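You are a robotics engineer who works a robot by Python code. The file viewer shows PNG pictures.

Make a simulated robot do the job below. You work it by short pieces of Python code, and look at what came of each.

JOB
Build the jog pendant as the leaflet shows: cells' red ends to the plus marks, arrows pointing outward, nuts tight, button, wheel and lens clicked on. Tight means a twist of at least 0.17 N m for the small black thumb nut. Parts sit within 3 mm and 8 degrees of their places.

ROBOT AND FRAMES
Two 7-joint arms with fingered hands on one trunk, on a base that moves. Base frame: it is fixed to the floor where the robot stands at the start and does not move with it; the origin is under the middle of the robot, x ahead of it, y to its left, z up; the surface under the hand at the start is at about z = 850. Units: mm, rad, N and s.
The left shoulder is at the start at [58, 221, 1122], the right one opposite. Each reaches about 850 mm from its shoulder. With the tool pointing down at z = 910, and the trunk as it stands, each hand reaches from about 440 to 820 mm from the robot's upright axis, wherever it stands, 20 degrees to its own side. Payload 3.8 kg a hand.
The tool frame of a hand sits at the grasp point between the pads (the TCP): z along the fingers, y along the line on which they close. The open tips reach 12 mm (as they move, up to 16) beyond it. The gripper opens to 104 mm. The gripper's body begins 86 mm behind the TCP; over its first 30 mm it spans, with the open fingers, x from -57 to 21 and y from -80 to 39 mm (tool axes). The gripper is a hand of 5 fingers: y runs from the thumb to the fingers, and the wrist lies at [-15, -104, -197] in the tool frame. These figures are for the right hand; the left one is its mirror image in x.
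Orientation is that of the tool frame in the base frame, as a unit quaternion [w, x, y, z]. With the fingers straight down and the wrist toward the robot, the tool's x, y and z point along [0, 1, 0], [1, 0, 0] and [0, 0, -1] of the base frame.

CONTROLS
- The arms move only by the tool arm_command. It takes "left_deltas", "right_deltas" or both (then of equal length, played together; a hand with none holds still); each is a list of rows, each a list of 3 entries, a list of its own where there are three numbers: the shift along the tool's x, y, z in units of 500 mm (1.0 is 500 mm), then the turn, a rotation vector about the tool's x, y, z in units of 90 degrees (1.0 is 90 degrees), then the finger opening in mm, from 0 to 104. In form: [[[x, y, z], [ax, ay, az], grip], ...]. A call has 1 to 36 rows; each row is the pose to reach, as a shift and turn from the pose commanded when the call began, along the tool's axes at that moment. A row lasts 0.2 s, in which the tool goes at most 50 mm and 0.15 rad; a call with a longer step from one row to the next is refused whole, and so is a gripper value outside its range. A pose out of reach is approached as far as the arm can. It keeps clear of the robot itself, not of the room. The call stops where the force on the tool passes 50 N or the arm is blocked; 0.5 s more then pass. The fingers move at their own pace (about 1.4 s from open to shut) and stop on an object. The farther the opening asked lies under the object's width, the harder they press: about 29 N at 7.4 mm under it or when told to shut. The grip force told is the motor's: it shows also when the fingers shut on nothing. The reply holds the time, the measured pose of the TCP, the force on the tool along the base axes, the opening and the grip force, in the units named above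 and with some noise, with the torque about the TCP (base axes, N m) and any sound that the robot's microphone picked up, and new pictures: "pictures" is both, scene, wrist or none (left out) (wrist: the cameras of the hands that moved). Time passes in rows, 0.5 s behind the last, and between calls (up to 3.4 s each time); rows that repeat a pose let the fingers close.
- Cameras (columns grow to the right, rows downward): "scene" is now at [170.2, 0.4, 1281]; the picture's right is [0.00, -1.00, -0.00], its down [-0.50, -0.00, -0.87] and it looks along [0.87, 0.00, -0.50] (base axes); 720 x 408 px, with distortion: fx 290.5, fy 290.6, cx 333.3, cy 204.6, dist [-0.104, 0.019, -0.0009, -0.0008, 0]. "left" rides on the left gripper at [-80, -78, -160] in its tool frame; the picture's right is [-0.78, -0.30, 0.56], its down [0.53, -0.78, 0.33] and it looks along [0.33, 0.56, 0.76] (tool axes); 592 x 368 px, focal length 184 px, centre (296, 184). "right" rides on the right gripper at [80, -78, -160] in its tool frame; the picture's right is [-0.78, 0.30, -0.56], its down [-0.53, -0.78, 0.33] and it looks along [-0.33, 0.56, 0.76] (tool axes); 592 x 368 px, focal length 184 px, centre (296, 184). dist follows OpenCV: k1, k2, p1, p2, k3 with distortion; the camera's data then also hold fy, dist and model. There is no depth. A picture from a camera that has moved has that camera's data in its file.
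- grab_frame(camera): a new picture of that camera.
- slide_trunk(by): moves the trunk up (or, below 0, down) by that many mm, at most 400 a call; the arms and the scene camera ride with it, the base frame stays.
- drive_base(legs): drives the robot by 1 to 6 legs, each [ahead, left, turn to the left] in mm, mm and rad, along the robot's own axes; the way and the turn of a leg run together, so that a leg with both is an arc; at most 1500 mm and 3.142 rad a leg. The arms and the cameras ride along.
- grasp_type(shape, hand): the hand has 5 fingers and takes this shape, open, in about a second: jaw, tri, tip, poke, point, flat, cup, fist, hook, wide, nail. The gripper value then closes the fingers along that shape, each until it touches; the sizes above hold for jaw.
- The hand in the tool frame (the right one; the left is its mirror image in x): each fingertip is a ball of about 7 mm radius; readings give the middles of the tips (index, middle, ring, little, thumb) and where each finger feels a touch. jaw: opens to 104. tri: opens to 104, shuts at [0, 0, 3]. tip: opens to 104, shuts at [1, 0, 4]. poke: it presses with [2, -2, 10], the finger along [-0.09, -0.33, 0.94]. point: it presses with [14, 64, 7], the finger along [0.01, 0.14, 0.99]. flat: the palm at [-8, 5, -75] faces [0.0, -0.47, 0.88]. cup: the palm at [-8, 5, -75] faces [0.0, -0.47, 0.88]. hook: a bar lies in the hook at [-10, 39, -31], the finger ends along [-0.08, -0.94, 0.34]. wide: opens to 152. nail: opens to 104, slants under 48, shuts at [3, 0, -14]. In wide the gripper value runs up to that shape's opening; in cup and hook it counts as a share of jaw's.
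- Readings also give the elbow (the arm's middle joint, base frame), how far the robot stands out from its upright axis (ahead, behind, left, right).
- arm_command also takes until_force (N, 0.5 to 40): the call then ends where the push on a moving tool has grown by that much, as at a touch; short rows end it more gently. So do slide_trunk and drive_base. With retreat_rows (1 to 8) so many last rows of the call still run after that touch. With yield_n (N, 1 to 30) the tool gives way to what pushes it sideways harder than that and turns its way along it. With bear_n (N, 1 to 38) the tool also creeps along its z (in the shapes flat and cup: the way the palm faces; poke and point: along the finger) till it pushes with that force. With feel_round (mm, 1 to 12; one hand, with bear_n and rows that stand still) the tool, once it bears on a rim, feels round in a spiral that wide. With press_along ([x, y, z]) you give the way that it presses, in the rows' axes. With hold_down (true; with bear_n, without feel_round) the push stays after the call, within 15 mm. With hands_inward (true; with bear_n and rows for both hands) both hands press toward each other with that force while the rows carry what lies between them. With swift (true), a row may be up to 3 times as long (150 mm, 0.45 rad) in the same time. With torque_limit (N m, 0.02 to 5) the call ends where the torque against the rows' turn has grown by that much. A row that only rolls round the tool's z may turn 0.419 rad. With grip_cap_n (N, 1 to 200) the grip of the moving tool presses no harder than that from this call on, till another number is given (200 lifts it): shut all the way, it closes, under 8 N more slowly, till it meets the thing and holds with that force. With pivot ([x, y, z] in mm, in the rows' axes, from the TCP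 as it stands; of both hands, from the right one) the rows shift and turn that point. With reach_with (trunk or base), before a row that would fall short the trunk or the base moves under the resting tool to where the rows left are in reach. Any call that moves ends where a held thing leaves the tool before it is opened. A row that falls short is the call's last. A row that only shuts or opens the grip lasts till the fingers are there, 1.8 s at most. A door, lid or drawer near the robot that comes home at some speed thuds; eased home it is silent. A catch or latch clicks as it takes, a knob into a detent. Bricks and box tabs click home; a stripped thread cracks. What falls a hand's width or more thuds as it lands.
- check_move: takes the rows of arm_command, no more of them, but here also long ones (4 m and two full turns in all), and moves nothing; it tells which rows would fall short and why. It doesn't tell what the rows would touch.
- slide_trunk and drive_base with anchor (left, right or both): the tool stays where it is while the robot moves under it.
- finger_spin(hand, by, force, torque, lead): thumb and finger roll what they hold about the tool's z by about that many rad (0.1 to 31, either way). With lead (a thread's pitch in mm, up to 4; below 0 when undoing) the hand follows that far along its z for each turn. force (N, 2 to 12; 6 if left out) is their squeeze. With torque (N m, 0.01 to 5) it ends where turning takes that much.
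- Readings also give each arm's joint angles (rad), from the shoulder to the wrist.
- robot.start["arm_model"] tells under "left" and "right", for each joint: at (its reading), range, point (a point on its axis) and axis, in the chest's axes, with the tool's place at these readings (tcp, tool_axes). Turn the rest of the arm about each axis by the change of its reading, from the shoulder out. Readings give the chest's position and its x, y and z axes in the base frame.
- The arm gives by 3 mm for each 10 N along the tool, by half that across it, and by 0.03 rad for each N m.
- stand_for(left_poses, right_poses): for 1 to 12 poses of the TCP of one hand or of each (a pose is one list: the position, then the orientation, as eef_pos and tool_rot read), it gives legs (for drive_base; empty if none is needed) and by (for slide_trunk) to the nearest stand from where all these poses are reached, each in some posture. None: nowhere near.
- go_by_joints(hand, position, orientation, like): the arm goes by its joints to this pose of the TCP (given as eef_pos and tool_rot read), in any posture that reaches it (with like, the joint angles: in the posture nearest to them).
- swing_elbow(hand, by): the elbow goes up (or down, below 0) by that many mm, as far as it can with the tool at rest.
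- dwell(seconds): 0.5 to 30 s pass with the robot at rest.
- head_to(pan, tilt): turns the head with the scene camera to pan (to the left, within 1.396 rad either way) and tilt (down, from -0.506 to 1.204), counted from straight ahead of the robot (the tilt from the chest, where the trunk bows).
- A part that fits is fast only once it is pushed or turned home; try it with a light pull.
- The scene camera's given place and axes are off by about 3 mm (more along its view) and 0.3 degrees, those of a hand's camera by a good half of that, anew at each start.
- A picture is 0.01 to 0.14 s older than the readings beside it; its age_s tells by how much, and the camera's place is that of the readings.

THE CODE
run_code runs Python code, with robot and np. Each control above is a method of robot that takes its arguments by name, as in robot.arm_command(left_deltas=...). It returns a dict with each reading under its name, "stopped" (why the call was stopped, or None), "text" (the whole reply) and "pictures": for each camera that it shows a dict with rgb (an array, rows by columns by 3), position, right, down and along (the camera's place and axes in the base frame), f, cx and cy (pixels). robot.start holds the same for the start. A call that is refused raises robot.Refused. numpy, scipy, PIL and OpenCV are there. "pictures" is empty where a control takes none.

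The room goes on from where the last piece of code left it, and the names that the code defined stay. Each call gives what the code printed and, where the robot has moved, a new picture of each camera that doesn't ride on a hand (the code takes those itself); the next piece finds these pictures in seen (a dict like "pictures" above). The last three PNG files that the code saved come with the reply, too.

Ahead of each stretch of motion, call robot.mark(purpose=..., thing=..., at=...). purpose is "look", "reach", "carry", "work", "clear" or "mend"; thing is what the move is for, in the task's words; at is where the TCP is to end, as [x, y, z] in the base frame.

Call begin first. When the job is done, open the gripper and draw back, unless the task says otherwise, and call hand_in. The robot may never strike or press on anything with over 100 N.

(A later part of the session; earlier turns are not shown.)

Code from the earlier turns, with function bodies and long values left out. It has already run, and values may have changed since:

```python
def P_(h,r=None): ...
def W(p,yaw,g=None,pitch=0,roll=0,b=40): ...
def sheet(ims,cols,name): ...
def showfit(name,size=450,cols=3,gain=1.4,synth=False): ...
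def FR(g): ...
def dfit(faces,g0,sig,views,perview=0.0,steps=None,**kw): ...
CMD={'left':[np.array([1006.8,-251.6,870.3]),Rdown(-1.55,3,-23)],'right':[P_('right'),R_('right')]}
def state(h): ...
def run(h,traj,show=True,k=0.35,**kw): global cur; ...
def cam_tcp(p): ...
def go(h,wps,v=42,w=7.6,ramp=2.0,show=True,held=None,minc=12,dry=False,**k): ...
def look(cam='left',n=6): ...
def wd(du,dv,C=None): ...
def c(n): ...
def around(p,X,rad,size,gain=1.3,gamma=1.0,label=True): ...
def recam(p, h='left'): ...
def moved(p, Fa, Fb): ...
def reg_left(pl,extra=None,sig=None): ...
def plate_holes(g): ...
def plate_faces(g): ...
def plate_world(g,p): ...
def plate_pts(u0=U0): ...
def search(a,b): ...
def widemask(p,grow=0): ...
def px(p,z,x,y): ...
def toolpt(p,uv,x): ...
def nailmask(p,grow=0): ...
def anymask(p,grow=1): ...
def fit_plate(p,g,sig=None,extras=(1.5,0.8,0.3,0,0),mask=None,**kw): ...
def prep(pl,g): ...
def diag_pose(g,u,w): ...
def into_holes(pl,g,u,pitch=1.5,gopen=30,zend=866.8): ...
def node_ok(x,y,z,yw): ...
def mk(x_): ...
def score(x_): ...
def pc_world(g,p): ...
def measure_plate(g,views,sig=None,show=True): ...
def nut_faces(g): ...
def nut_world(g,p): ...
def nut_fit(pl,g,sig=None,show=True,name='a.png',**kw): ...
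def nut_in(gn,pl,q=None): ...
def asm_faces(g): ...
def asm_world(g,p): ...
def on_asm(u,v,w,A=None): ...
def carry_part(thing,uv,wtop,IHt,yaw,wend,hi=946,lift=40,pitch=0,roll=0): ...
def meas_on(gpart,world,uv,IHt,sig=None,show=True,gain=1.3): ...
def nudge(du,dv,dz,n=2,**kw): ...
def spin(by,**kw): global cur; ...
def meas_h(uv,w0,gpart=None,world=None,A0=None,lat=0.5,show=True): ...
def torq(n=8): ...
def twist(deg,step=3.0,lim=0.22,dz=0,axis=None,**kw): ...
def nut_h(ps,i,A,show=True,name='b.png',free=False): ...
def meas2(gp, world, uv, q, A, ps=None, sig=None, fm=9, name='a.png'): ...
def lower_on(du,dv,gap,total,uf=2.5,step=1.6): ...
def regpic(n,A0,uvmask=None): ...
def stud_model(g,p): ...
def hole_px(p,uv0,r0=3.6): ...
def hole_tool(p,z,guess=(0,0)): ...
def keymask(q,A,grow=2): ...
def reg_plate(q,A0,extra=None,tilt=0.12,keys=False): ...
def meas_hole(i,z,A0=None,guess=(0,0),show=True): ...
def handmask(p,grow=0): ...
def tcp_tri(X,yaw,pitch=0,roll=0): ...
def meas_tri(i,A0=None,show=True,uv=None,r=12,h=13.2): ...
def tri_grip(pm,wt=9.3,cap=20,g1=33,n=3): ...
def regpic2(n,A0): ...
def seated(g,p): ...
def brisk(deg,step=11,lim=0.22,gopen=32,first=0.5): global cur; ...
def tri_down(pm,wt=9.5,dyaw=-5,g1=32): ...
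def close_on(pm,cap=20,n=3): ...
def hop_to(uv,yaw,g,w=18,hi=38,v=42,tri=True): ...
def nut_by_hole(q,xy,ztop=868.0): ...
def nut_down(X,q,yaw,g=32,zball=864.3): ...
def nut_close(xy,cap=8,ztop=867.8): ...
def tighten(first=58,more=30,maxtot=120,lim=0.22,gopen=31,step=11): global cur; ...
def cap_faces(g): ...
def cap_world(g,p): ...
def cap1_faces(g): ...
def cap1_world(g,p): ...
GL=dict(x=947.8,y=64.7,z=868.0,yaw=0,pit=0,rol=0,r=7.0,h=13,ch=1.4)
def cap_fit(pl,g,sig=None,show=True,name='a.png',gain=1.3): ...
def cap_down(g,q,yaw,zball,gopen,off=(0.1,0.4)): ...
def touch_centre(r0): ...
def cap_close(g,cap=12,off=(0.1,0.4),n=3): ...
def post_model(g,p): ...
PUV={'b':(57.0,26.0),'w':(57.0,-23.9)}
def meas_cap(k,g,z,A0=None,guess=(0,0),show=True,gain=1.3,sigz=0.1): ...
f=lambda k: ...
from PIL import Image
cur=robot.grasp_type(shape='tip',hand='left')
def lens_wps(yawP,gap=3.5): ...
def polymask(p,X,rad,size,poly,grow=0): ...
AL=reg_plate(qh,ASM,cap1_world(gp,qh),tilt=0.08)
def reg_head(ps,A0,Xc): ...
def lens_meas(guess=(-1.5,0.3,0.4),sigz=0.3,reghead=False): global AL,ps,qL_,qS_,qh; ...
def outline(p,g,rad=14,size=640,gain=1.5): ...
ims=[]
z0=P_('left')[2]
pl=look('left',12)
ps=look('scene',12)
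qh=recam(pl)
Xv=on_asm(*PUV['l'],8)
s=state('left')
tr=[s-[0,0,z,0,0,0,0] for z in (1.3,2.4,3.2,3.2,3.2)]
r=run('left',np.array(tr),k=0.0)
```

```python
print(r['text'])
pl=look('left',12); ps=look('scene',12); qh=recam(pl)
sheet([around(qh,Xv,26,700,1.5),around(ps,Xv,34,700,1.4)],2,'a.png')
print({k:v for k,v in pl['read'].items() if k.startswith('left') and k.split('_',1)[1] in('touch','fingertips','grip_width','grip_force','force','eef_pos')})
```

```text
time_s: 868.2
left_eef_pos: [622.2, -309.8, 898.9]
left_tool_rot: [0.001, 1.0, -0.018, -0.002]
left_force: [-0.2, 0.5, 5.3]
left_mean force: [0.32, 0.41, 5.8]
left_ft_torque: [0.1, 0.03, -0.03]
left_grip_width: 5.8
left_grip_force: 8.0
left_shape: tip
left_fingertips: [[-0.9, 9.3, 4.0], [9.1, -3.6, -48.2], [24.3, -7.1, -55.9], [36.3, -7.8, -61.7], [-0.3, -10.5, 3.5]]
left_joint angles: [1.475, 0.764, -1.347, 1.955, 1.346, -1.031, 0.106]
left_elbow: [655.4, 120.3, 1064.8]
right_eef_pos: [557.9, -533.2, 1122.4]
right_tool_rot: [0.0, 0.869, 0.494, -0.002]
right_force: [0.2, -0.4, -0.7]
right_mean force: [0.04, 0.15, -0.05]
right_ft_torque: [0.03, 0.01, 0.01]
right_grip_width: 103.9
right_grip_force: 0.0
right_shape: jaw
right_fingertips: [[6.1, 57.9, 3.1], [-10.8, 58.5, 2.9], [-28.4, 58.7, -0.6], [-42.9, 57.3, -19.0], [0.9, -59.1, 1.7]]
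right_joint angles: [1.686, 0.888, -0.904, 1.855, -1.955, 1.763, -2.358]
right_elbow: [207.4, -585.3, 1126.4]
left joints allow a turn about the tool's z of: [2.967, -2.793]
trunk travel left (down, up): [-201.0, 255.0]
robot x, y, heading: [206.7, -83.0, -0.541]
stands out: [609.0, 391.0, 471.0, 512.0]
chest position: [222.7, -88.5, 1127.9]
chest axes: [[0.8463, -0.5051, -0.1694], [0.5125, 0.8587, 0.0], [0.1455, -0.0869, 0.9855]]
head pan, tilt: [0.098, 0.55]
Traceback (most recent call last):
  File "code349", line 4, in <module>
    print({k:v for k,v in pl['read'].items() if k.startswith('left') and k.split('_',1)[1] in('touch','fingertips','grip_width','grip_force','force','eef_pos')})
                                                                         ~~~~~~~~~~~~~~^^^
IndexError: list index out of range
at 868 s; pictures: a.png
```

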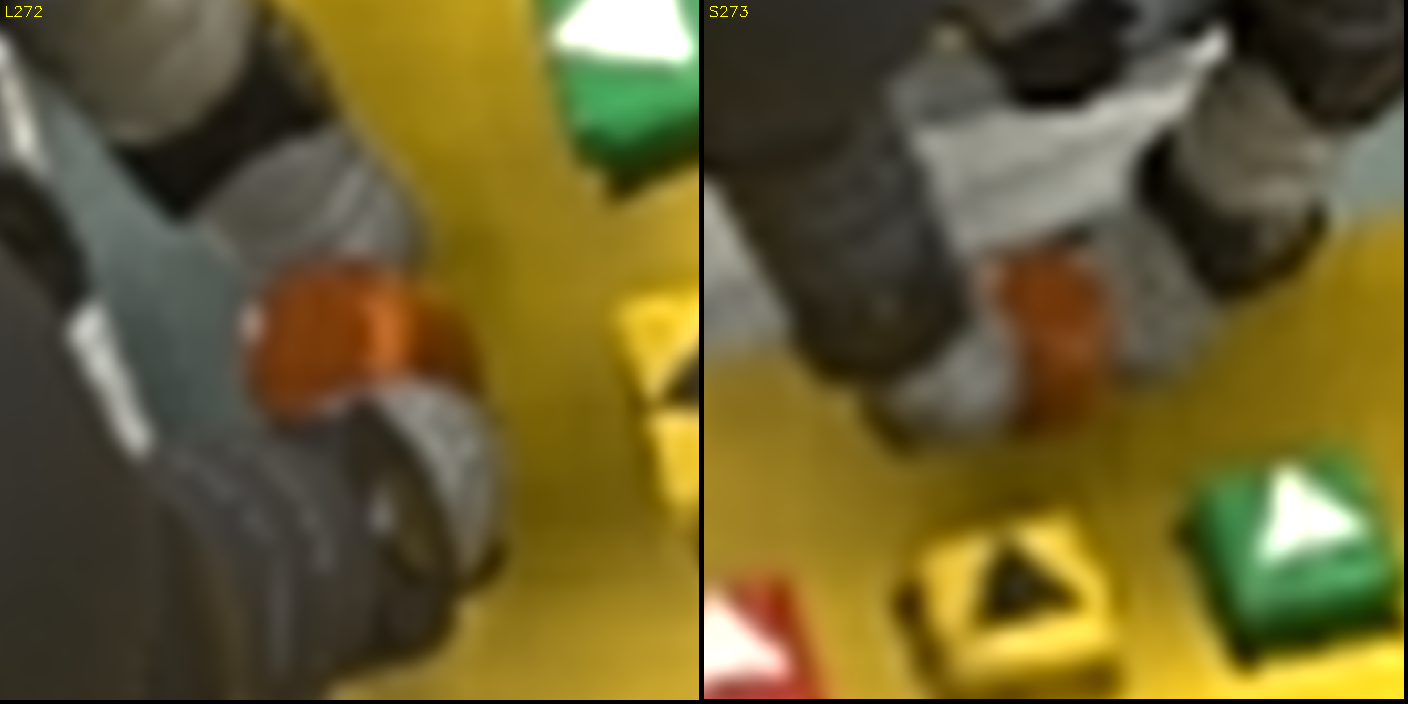

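```python
s=state('left')
tr=[s+[0,0,z,0,0,0,0] for z in (2.2,4.4,5.9,5.9,5.9)]
r=run('left',np.array(tr),k=0.0)
print(cur.get('left_touch'),cur['left_fingertips'],CMD['left'][0].round(2))
pl=look('left',12); ps=look('scene',12); qh=recam(pl)
sheet([around(qh,Xv,26,700,1.5),around(ps,Xv,34,700,1.4)],2,'a.png')
```

```text
t=869.7 stop=None
 left: p=[623.7, -310.0, 900.3] ypr=[-92.2, 0.0, -0.2] F=[-2.4, 1.4, -4.6] T=[-0.06, 0.02, 0.02] w=5.6 gf=7.8 elbow=[653.7, 120.0, 1066.9]
 EXTRA: left_mean force: [-2.05, 0.8, -4.81] | left_touch: [[-1.4, 5.9, 3.3], -, -, -, [0.2, -7.1, 2.8]] | right_mean force: [0.14, -0.17, 0.07]
[[-1.4, 5.9, 3.3], None, None, None, [0.2, -7.1, 2.8]] [[-2.3, 6.8, 2.8], [8.9, -2.5, -58.4], [24.3, -6.4, -65.6], [36.9, -4.5, -70.0], [0.5, -10.4, 3.6]] [ 622.08 -309.9   902.77]
at 870 s; pictures: scene, a.png
```

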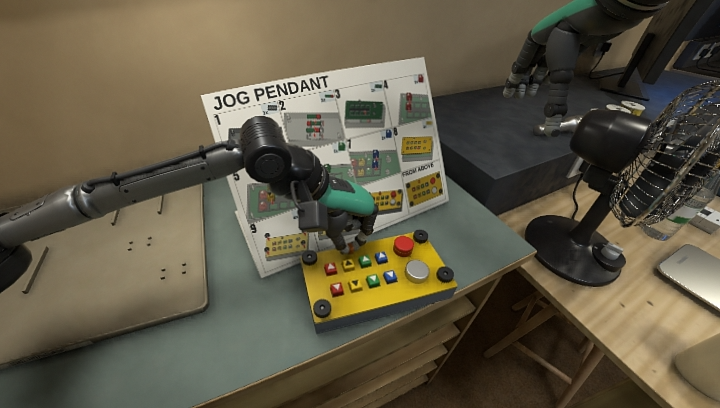

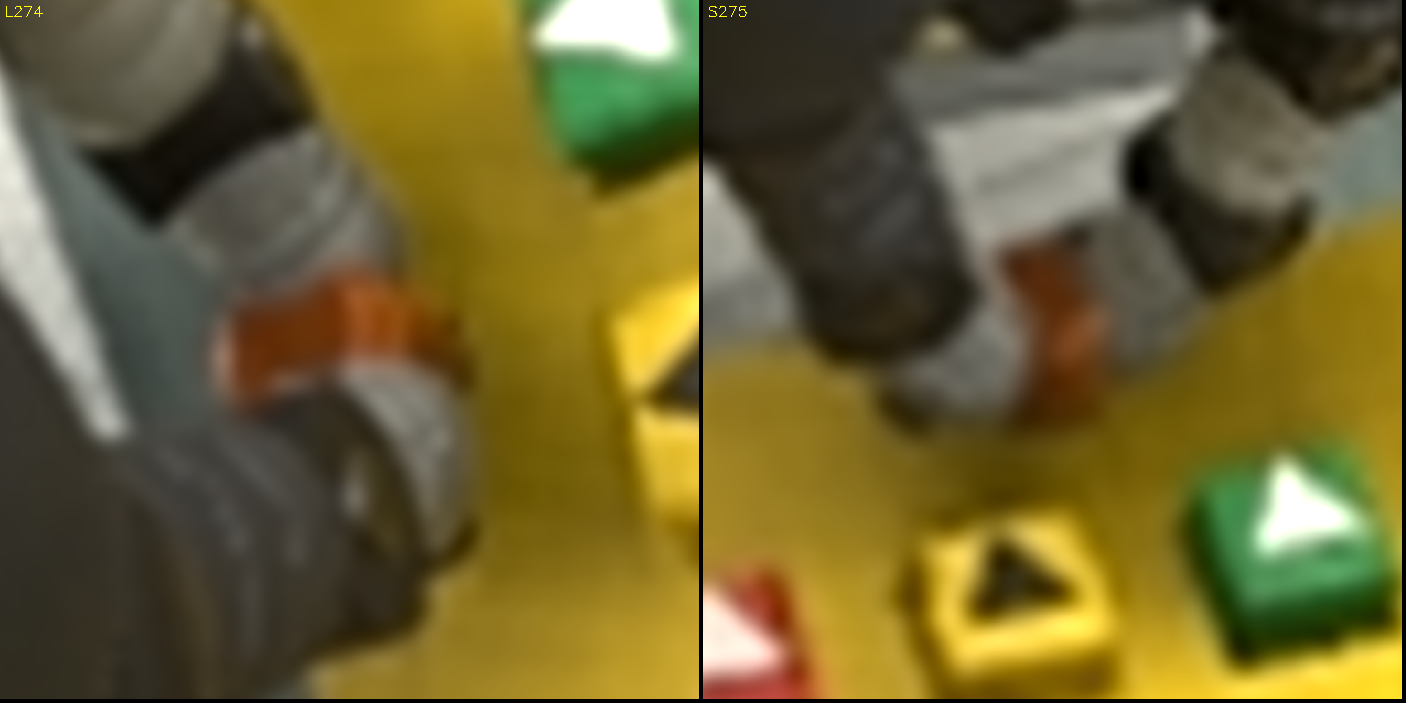

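```python
s=state('left')
robot.mark(purpose='clear',thing='orange lens',at=[575,-120,1010])
a_=s-[0,0,1.8,0,0,0,0]; b_=s-[0,0,3.1,0,0,0,0]; b_[:2]+=wd(0,0.5); c_=b_.copy(); c_[6]=26
r=run('left',np.array([a_,b_,c_]),k=0.0)
print(cur.get('left_touch'),cur['left_fingertips'])
pl=look('left',12); qh=recam(pl); ps=look('scene',10)
sheet([around(qh,Xv,26,700,1.5),around(ps,Xv,34,700,1.4)],2,'a.png')
s=state('left')
wpE=[W(s[:3]+[0,0,50],s[3],30,b=25),W([590,-240,985],-75,70,b=60),W([575,-110,1020],-45,104)]
tr=go('left',wpE,dry=True)
```

```text
t=871.8 stop=None
 left: p=[624.0, -309.3, 899.1] ypr=[-92.2, 0.0, -0.2] F=[0.9, 0.3, 0.1] T=[0.0, -0.01, -0.02] w=27.3 gf=0.1 elbow=[654.7, 122.1, 1067.0]
None [[-1.4, 20.1, 4.6], [8.0, -3.0, -49.0], [25.2, -7.1, -55.4], [35.8, -7.7, -63.1], [0.0, -20.8, 2.7]]
clear leaf-hand,leaf-arm,back,left [ 42.  94. 388. 176.] held [] elbow zmin 1070.0 end [ 618.  237. 1098.] rows 10 left hand would fall short: row 7, 8, 9, 10 (row 7: joint 4 at its end (1 is at the shoulder); short by 9.0 mm and 0.035 rad; the last pose is in reach with the trunk moved by -100.0 mm; with reach_with the robot looks for a place from which the rows are in reach)
at 872 s; pictures: scene, a.png
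```

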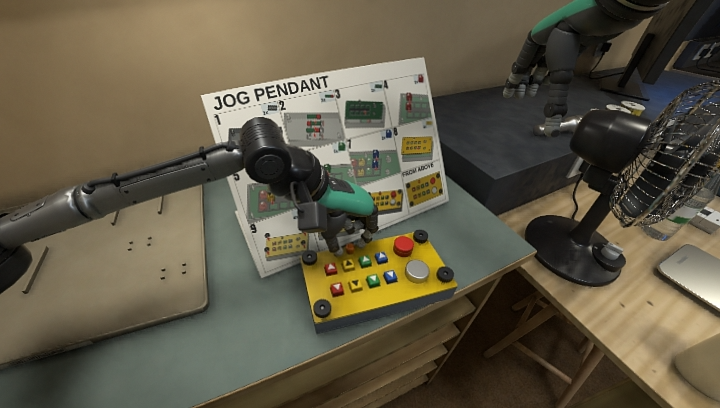

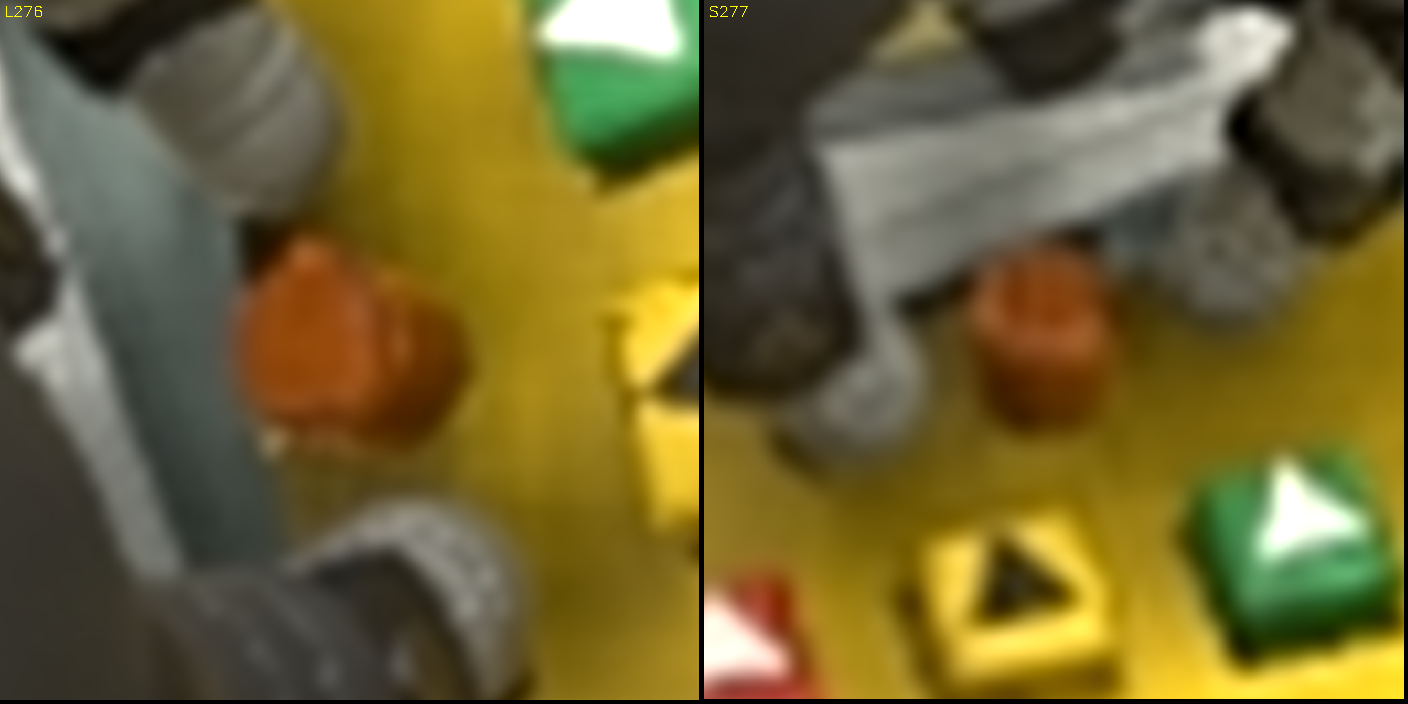

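```python
gp=dict(GL); o_=on_asm(*PUV['l'],14,AL); gp.update(x=o_[0],y=o_[1],z=o_[2])
AL2=reg_plate(qh,AL,cap1_world(gp,qh),tilt=0.08); qL_=moved(qh,FR(AL2),(np.zeros(3),np.eye(3)))
g=dict(GL,x=PUV['l'][0],y=PUV['l'][1],z=14,pit=0,rol=0)
g=dfit(cap1_world,g,dict(x=0.3,y=0.3,z=2,pit=3,rol=3),[qL_],masks={qL_['name']:handmask(c(qh['name']),0.2)},steps=dict(pit=1,rol=1),extras=(1.5,1,0.5,0,0),ss=6)
showfit('a.png',600,1,1.4)
s=state('left')
wpE=[W(s[:3]+[0,0,50],s[3],30,b=25),W([615,-205,965],-72,64,b=60),W([690,-50,990],-45,100,b=70),W([715,50,1000],-30,104)]
tr=go('left',wpE,dry=True)
```

```text
{'x': 571.39, 'y': -328.73, 'z': 887.11, 'yaw': -10.96, 'pit': -0.14, 'rol': 0.01} [] res [21.2] 20s
{'x': -27.73, 'y': 46.97, 'z': 14.15, 'pit': 1.92, 'rol': 2.86} [] res [10.6] 1s
clear leaf-hand,leaf-arm,back,left [ 30.  94. 323.  55.] held [] elbow zmin 1070.0 end [ 427.  368. 1146.] rows 13 every row is in reach
at 872 s; pictures: scene, a.png
```

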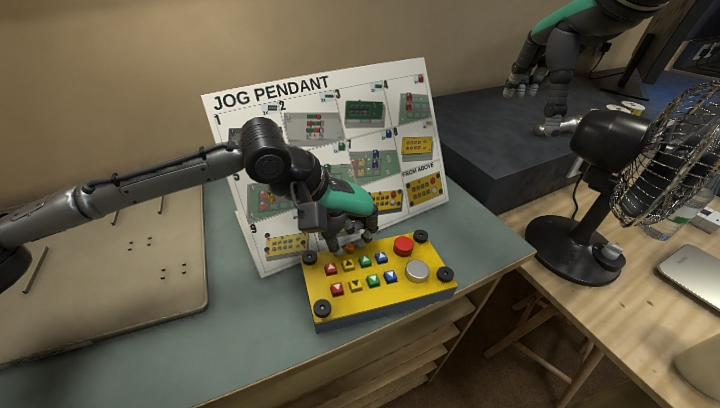

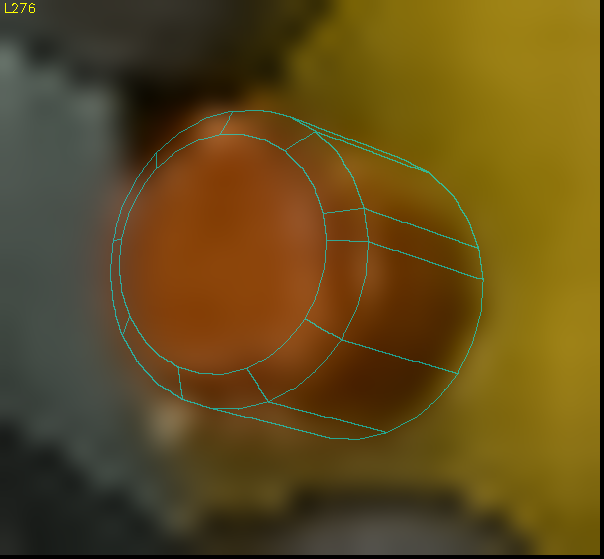

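```python
wpE=[W(s[:3]+[0,0,50],s[3],30,b=25),W([612,-200,966],-74,64,b=70),W([675,-35,1000],-48,104)]
robot.mark(purpose='clear',thing='orange lens',at=[675,-35,1000])
r=go('left',wpE)
ps=look('scene',14)
im=Image.fromarray(np.clip(ps['rgb'],0,255).astype(np.uint8))
im.resize((1440,816),Image.LANCZOS).save('b.png')
im.crop((290,160,470,340)).resize((1260,1260),Image.BICUBIC).save('a.png')
```

```text
t=874.3 stop=None
 left: p=[675.6, -37.3, 999.7] ypr=[-48.1, 0.2, 0.2] F=[0.9, -0.6, -0.2] T=[-0.01, 0.03, 0.0] w=91.9 gf=0.0 elbow=[485.6, 347.7, 1138.5]
at 879 s; pictures: scene, b.png, a.png
```

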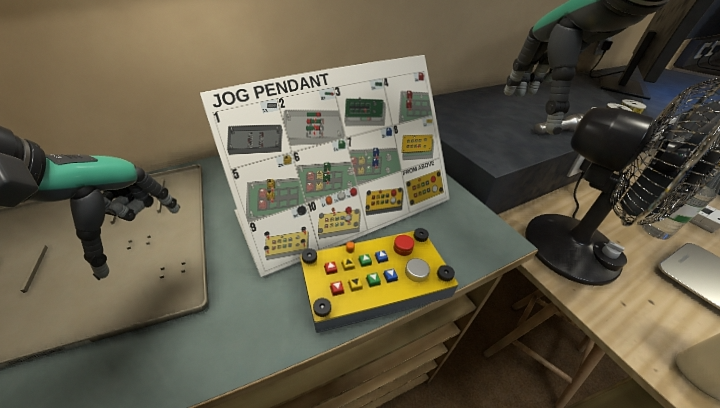

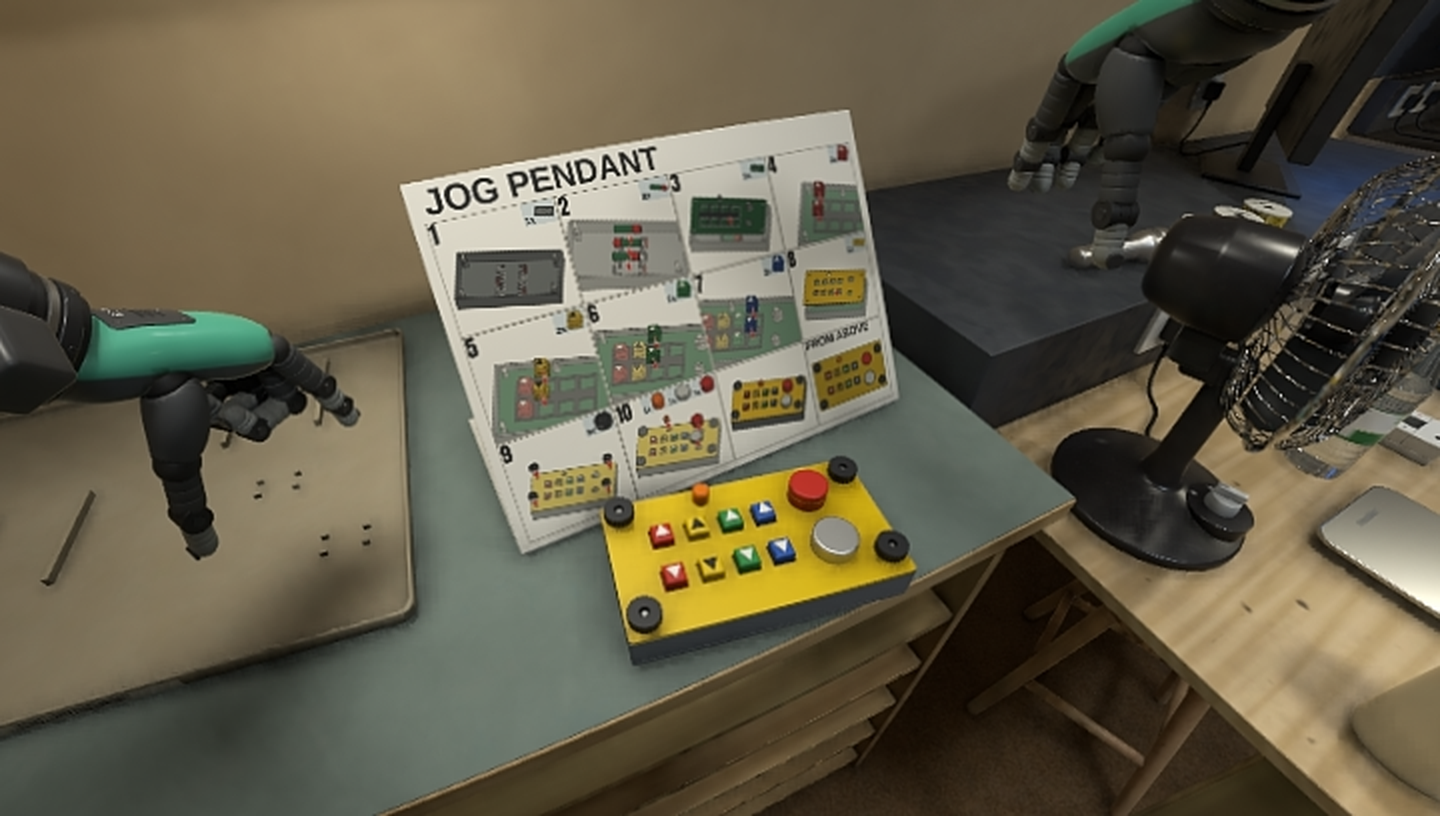

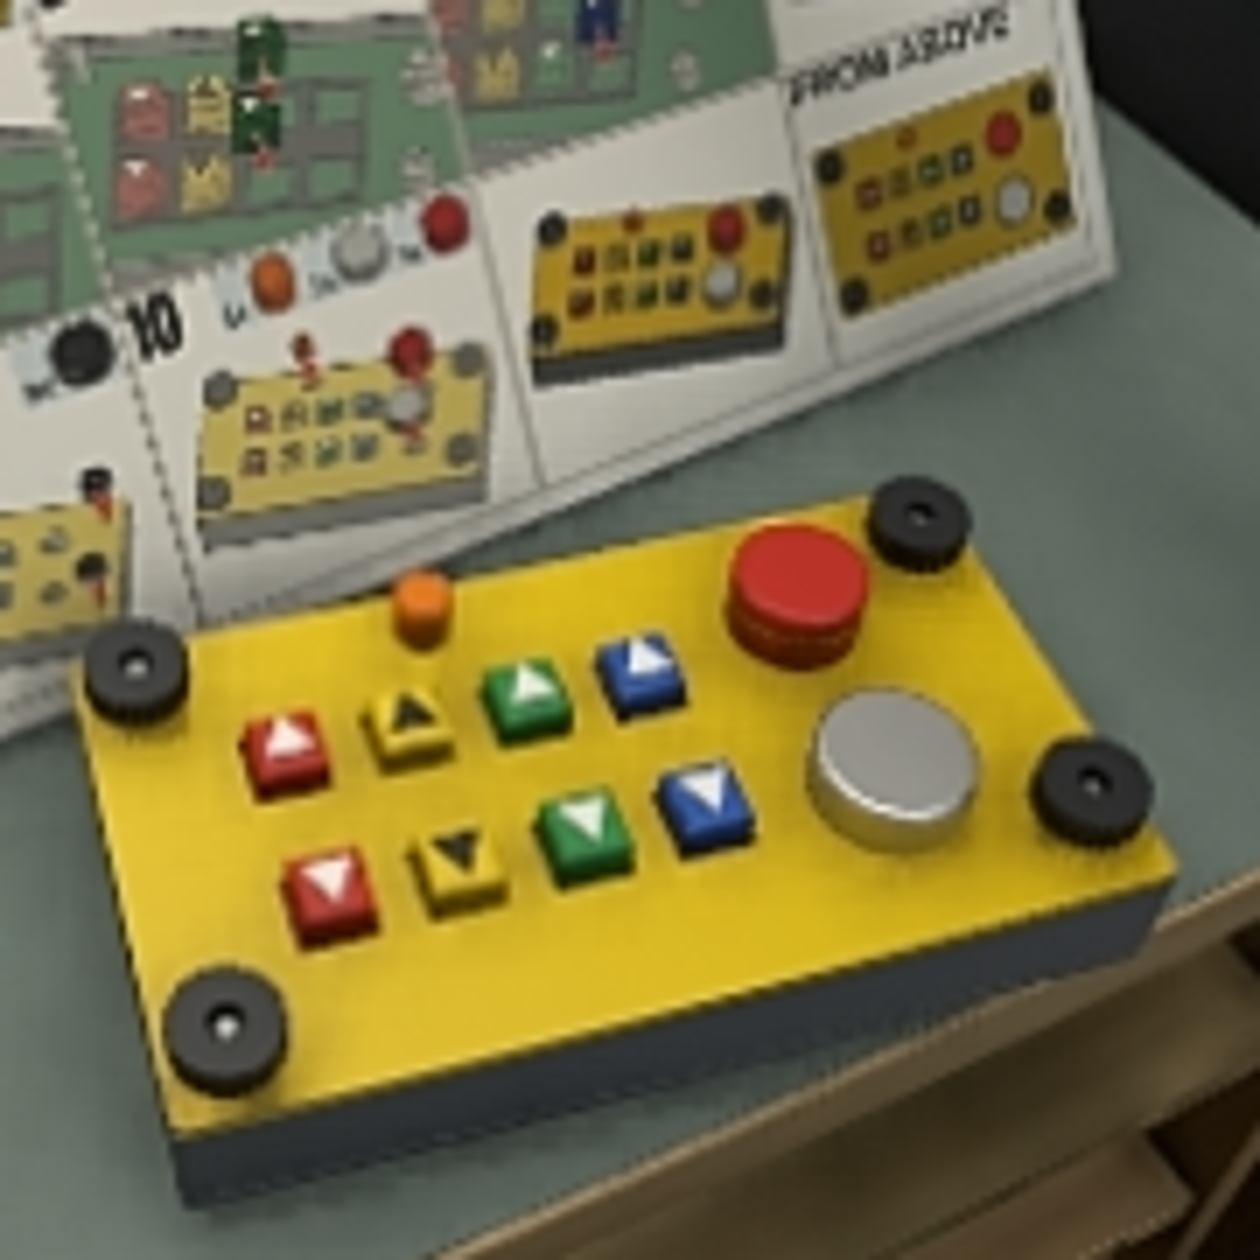

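```python
pl=look('left',8); pr=look('right',6)
Image.fromarray(np.clip(pl['rgb']*1.2,0,255).astype(np.uint8)).resize((1480,920),Image.LANCZOS).save('a.png')
Image.fromarray(np.clip(pr['rgb']*1.2,0,255).astype(np.uint8)).resize((1184,736),Image.LANCZOS).save('b.png')
print(pl['read'].get('left_grip_width'),pl['read'].get('right_grip_width'))
```

```text
91.9 103.9
at 885 s; pictures: a.png, b.png
```

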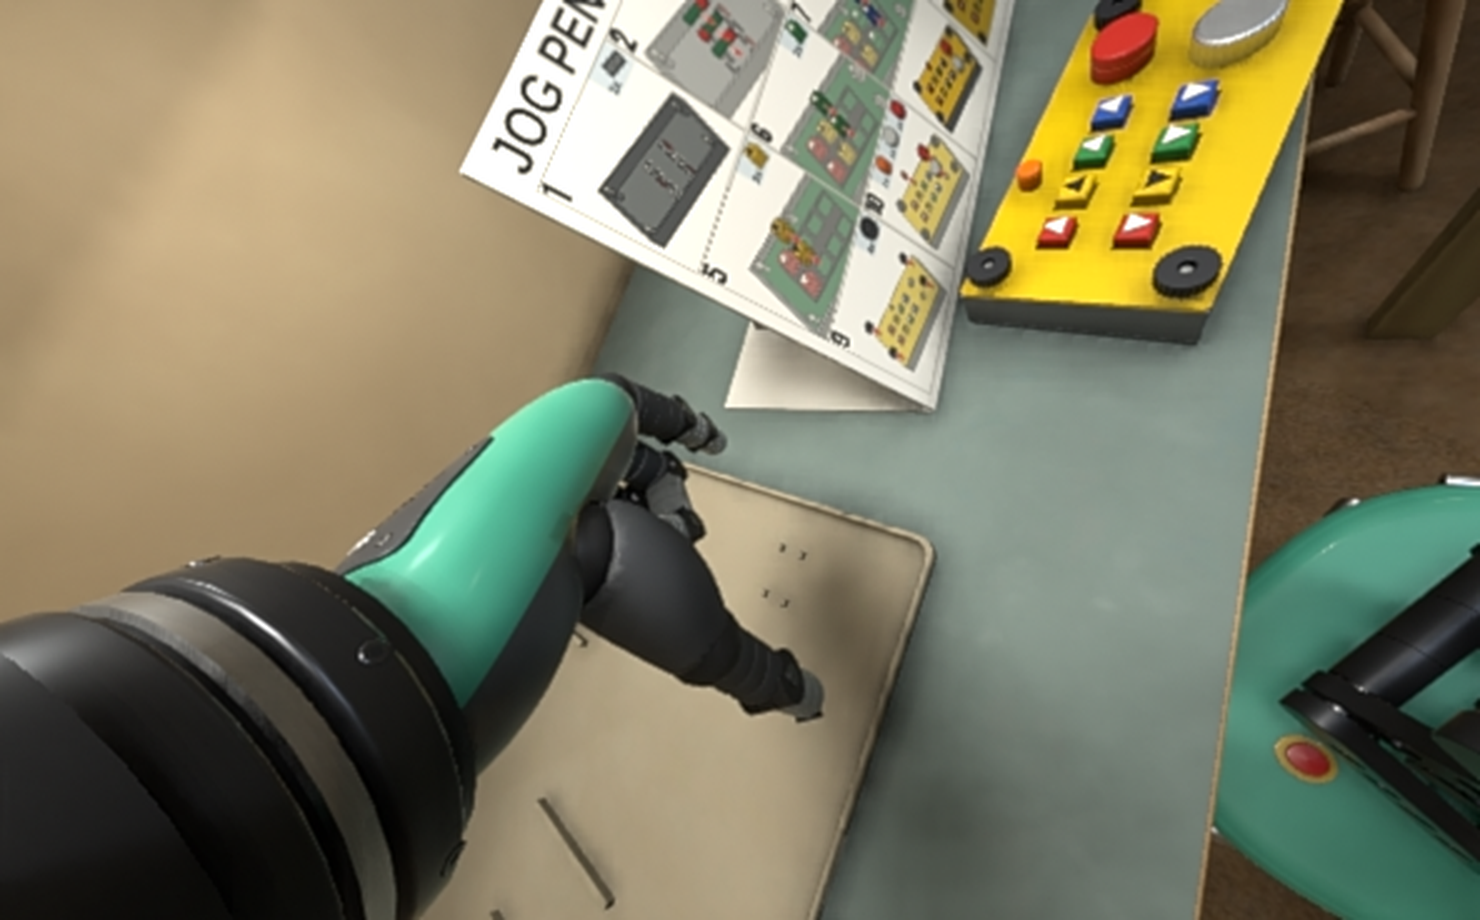

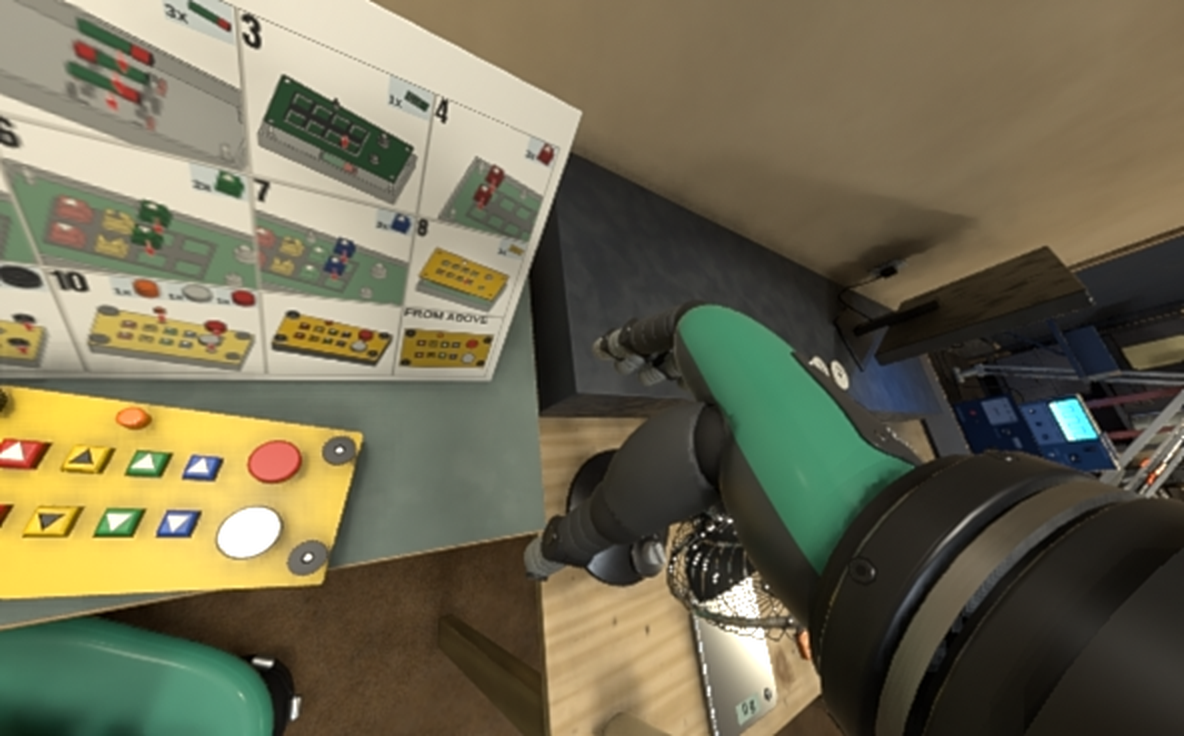

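Request:
hand_in()

```text
Handed in.
```

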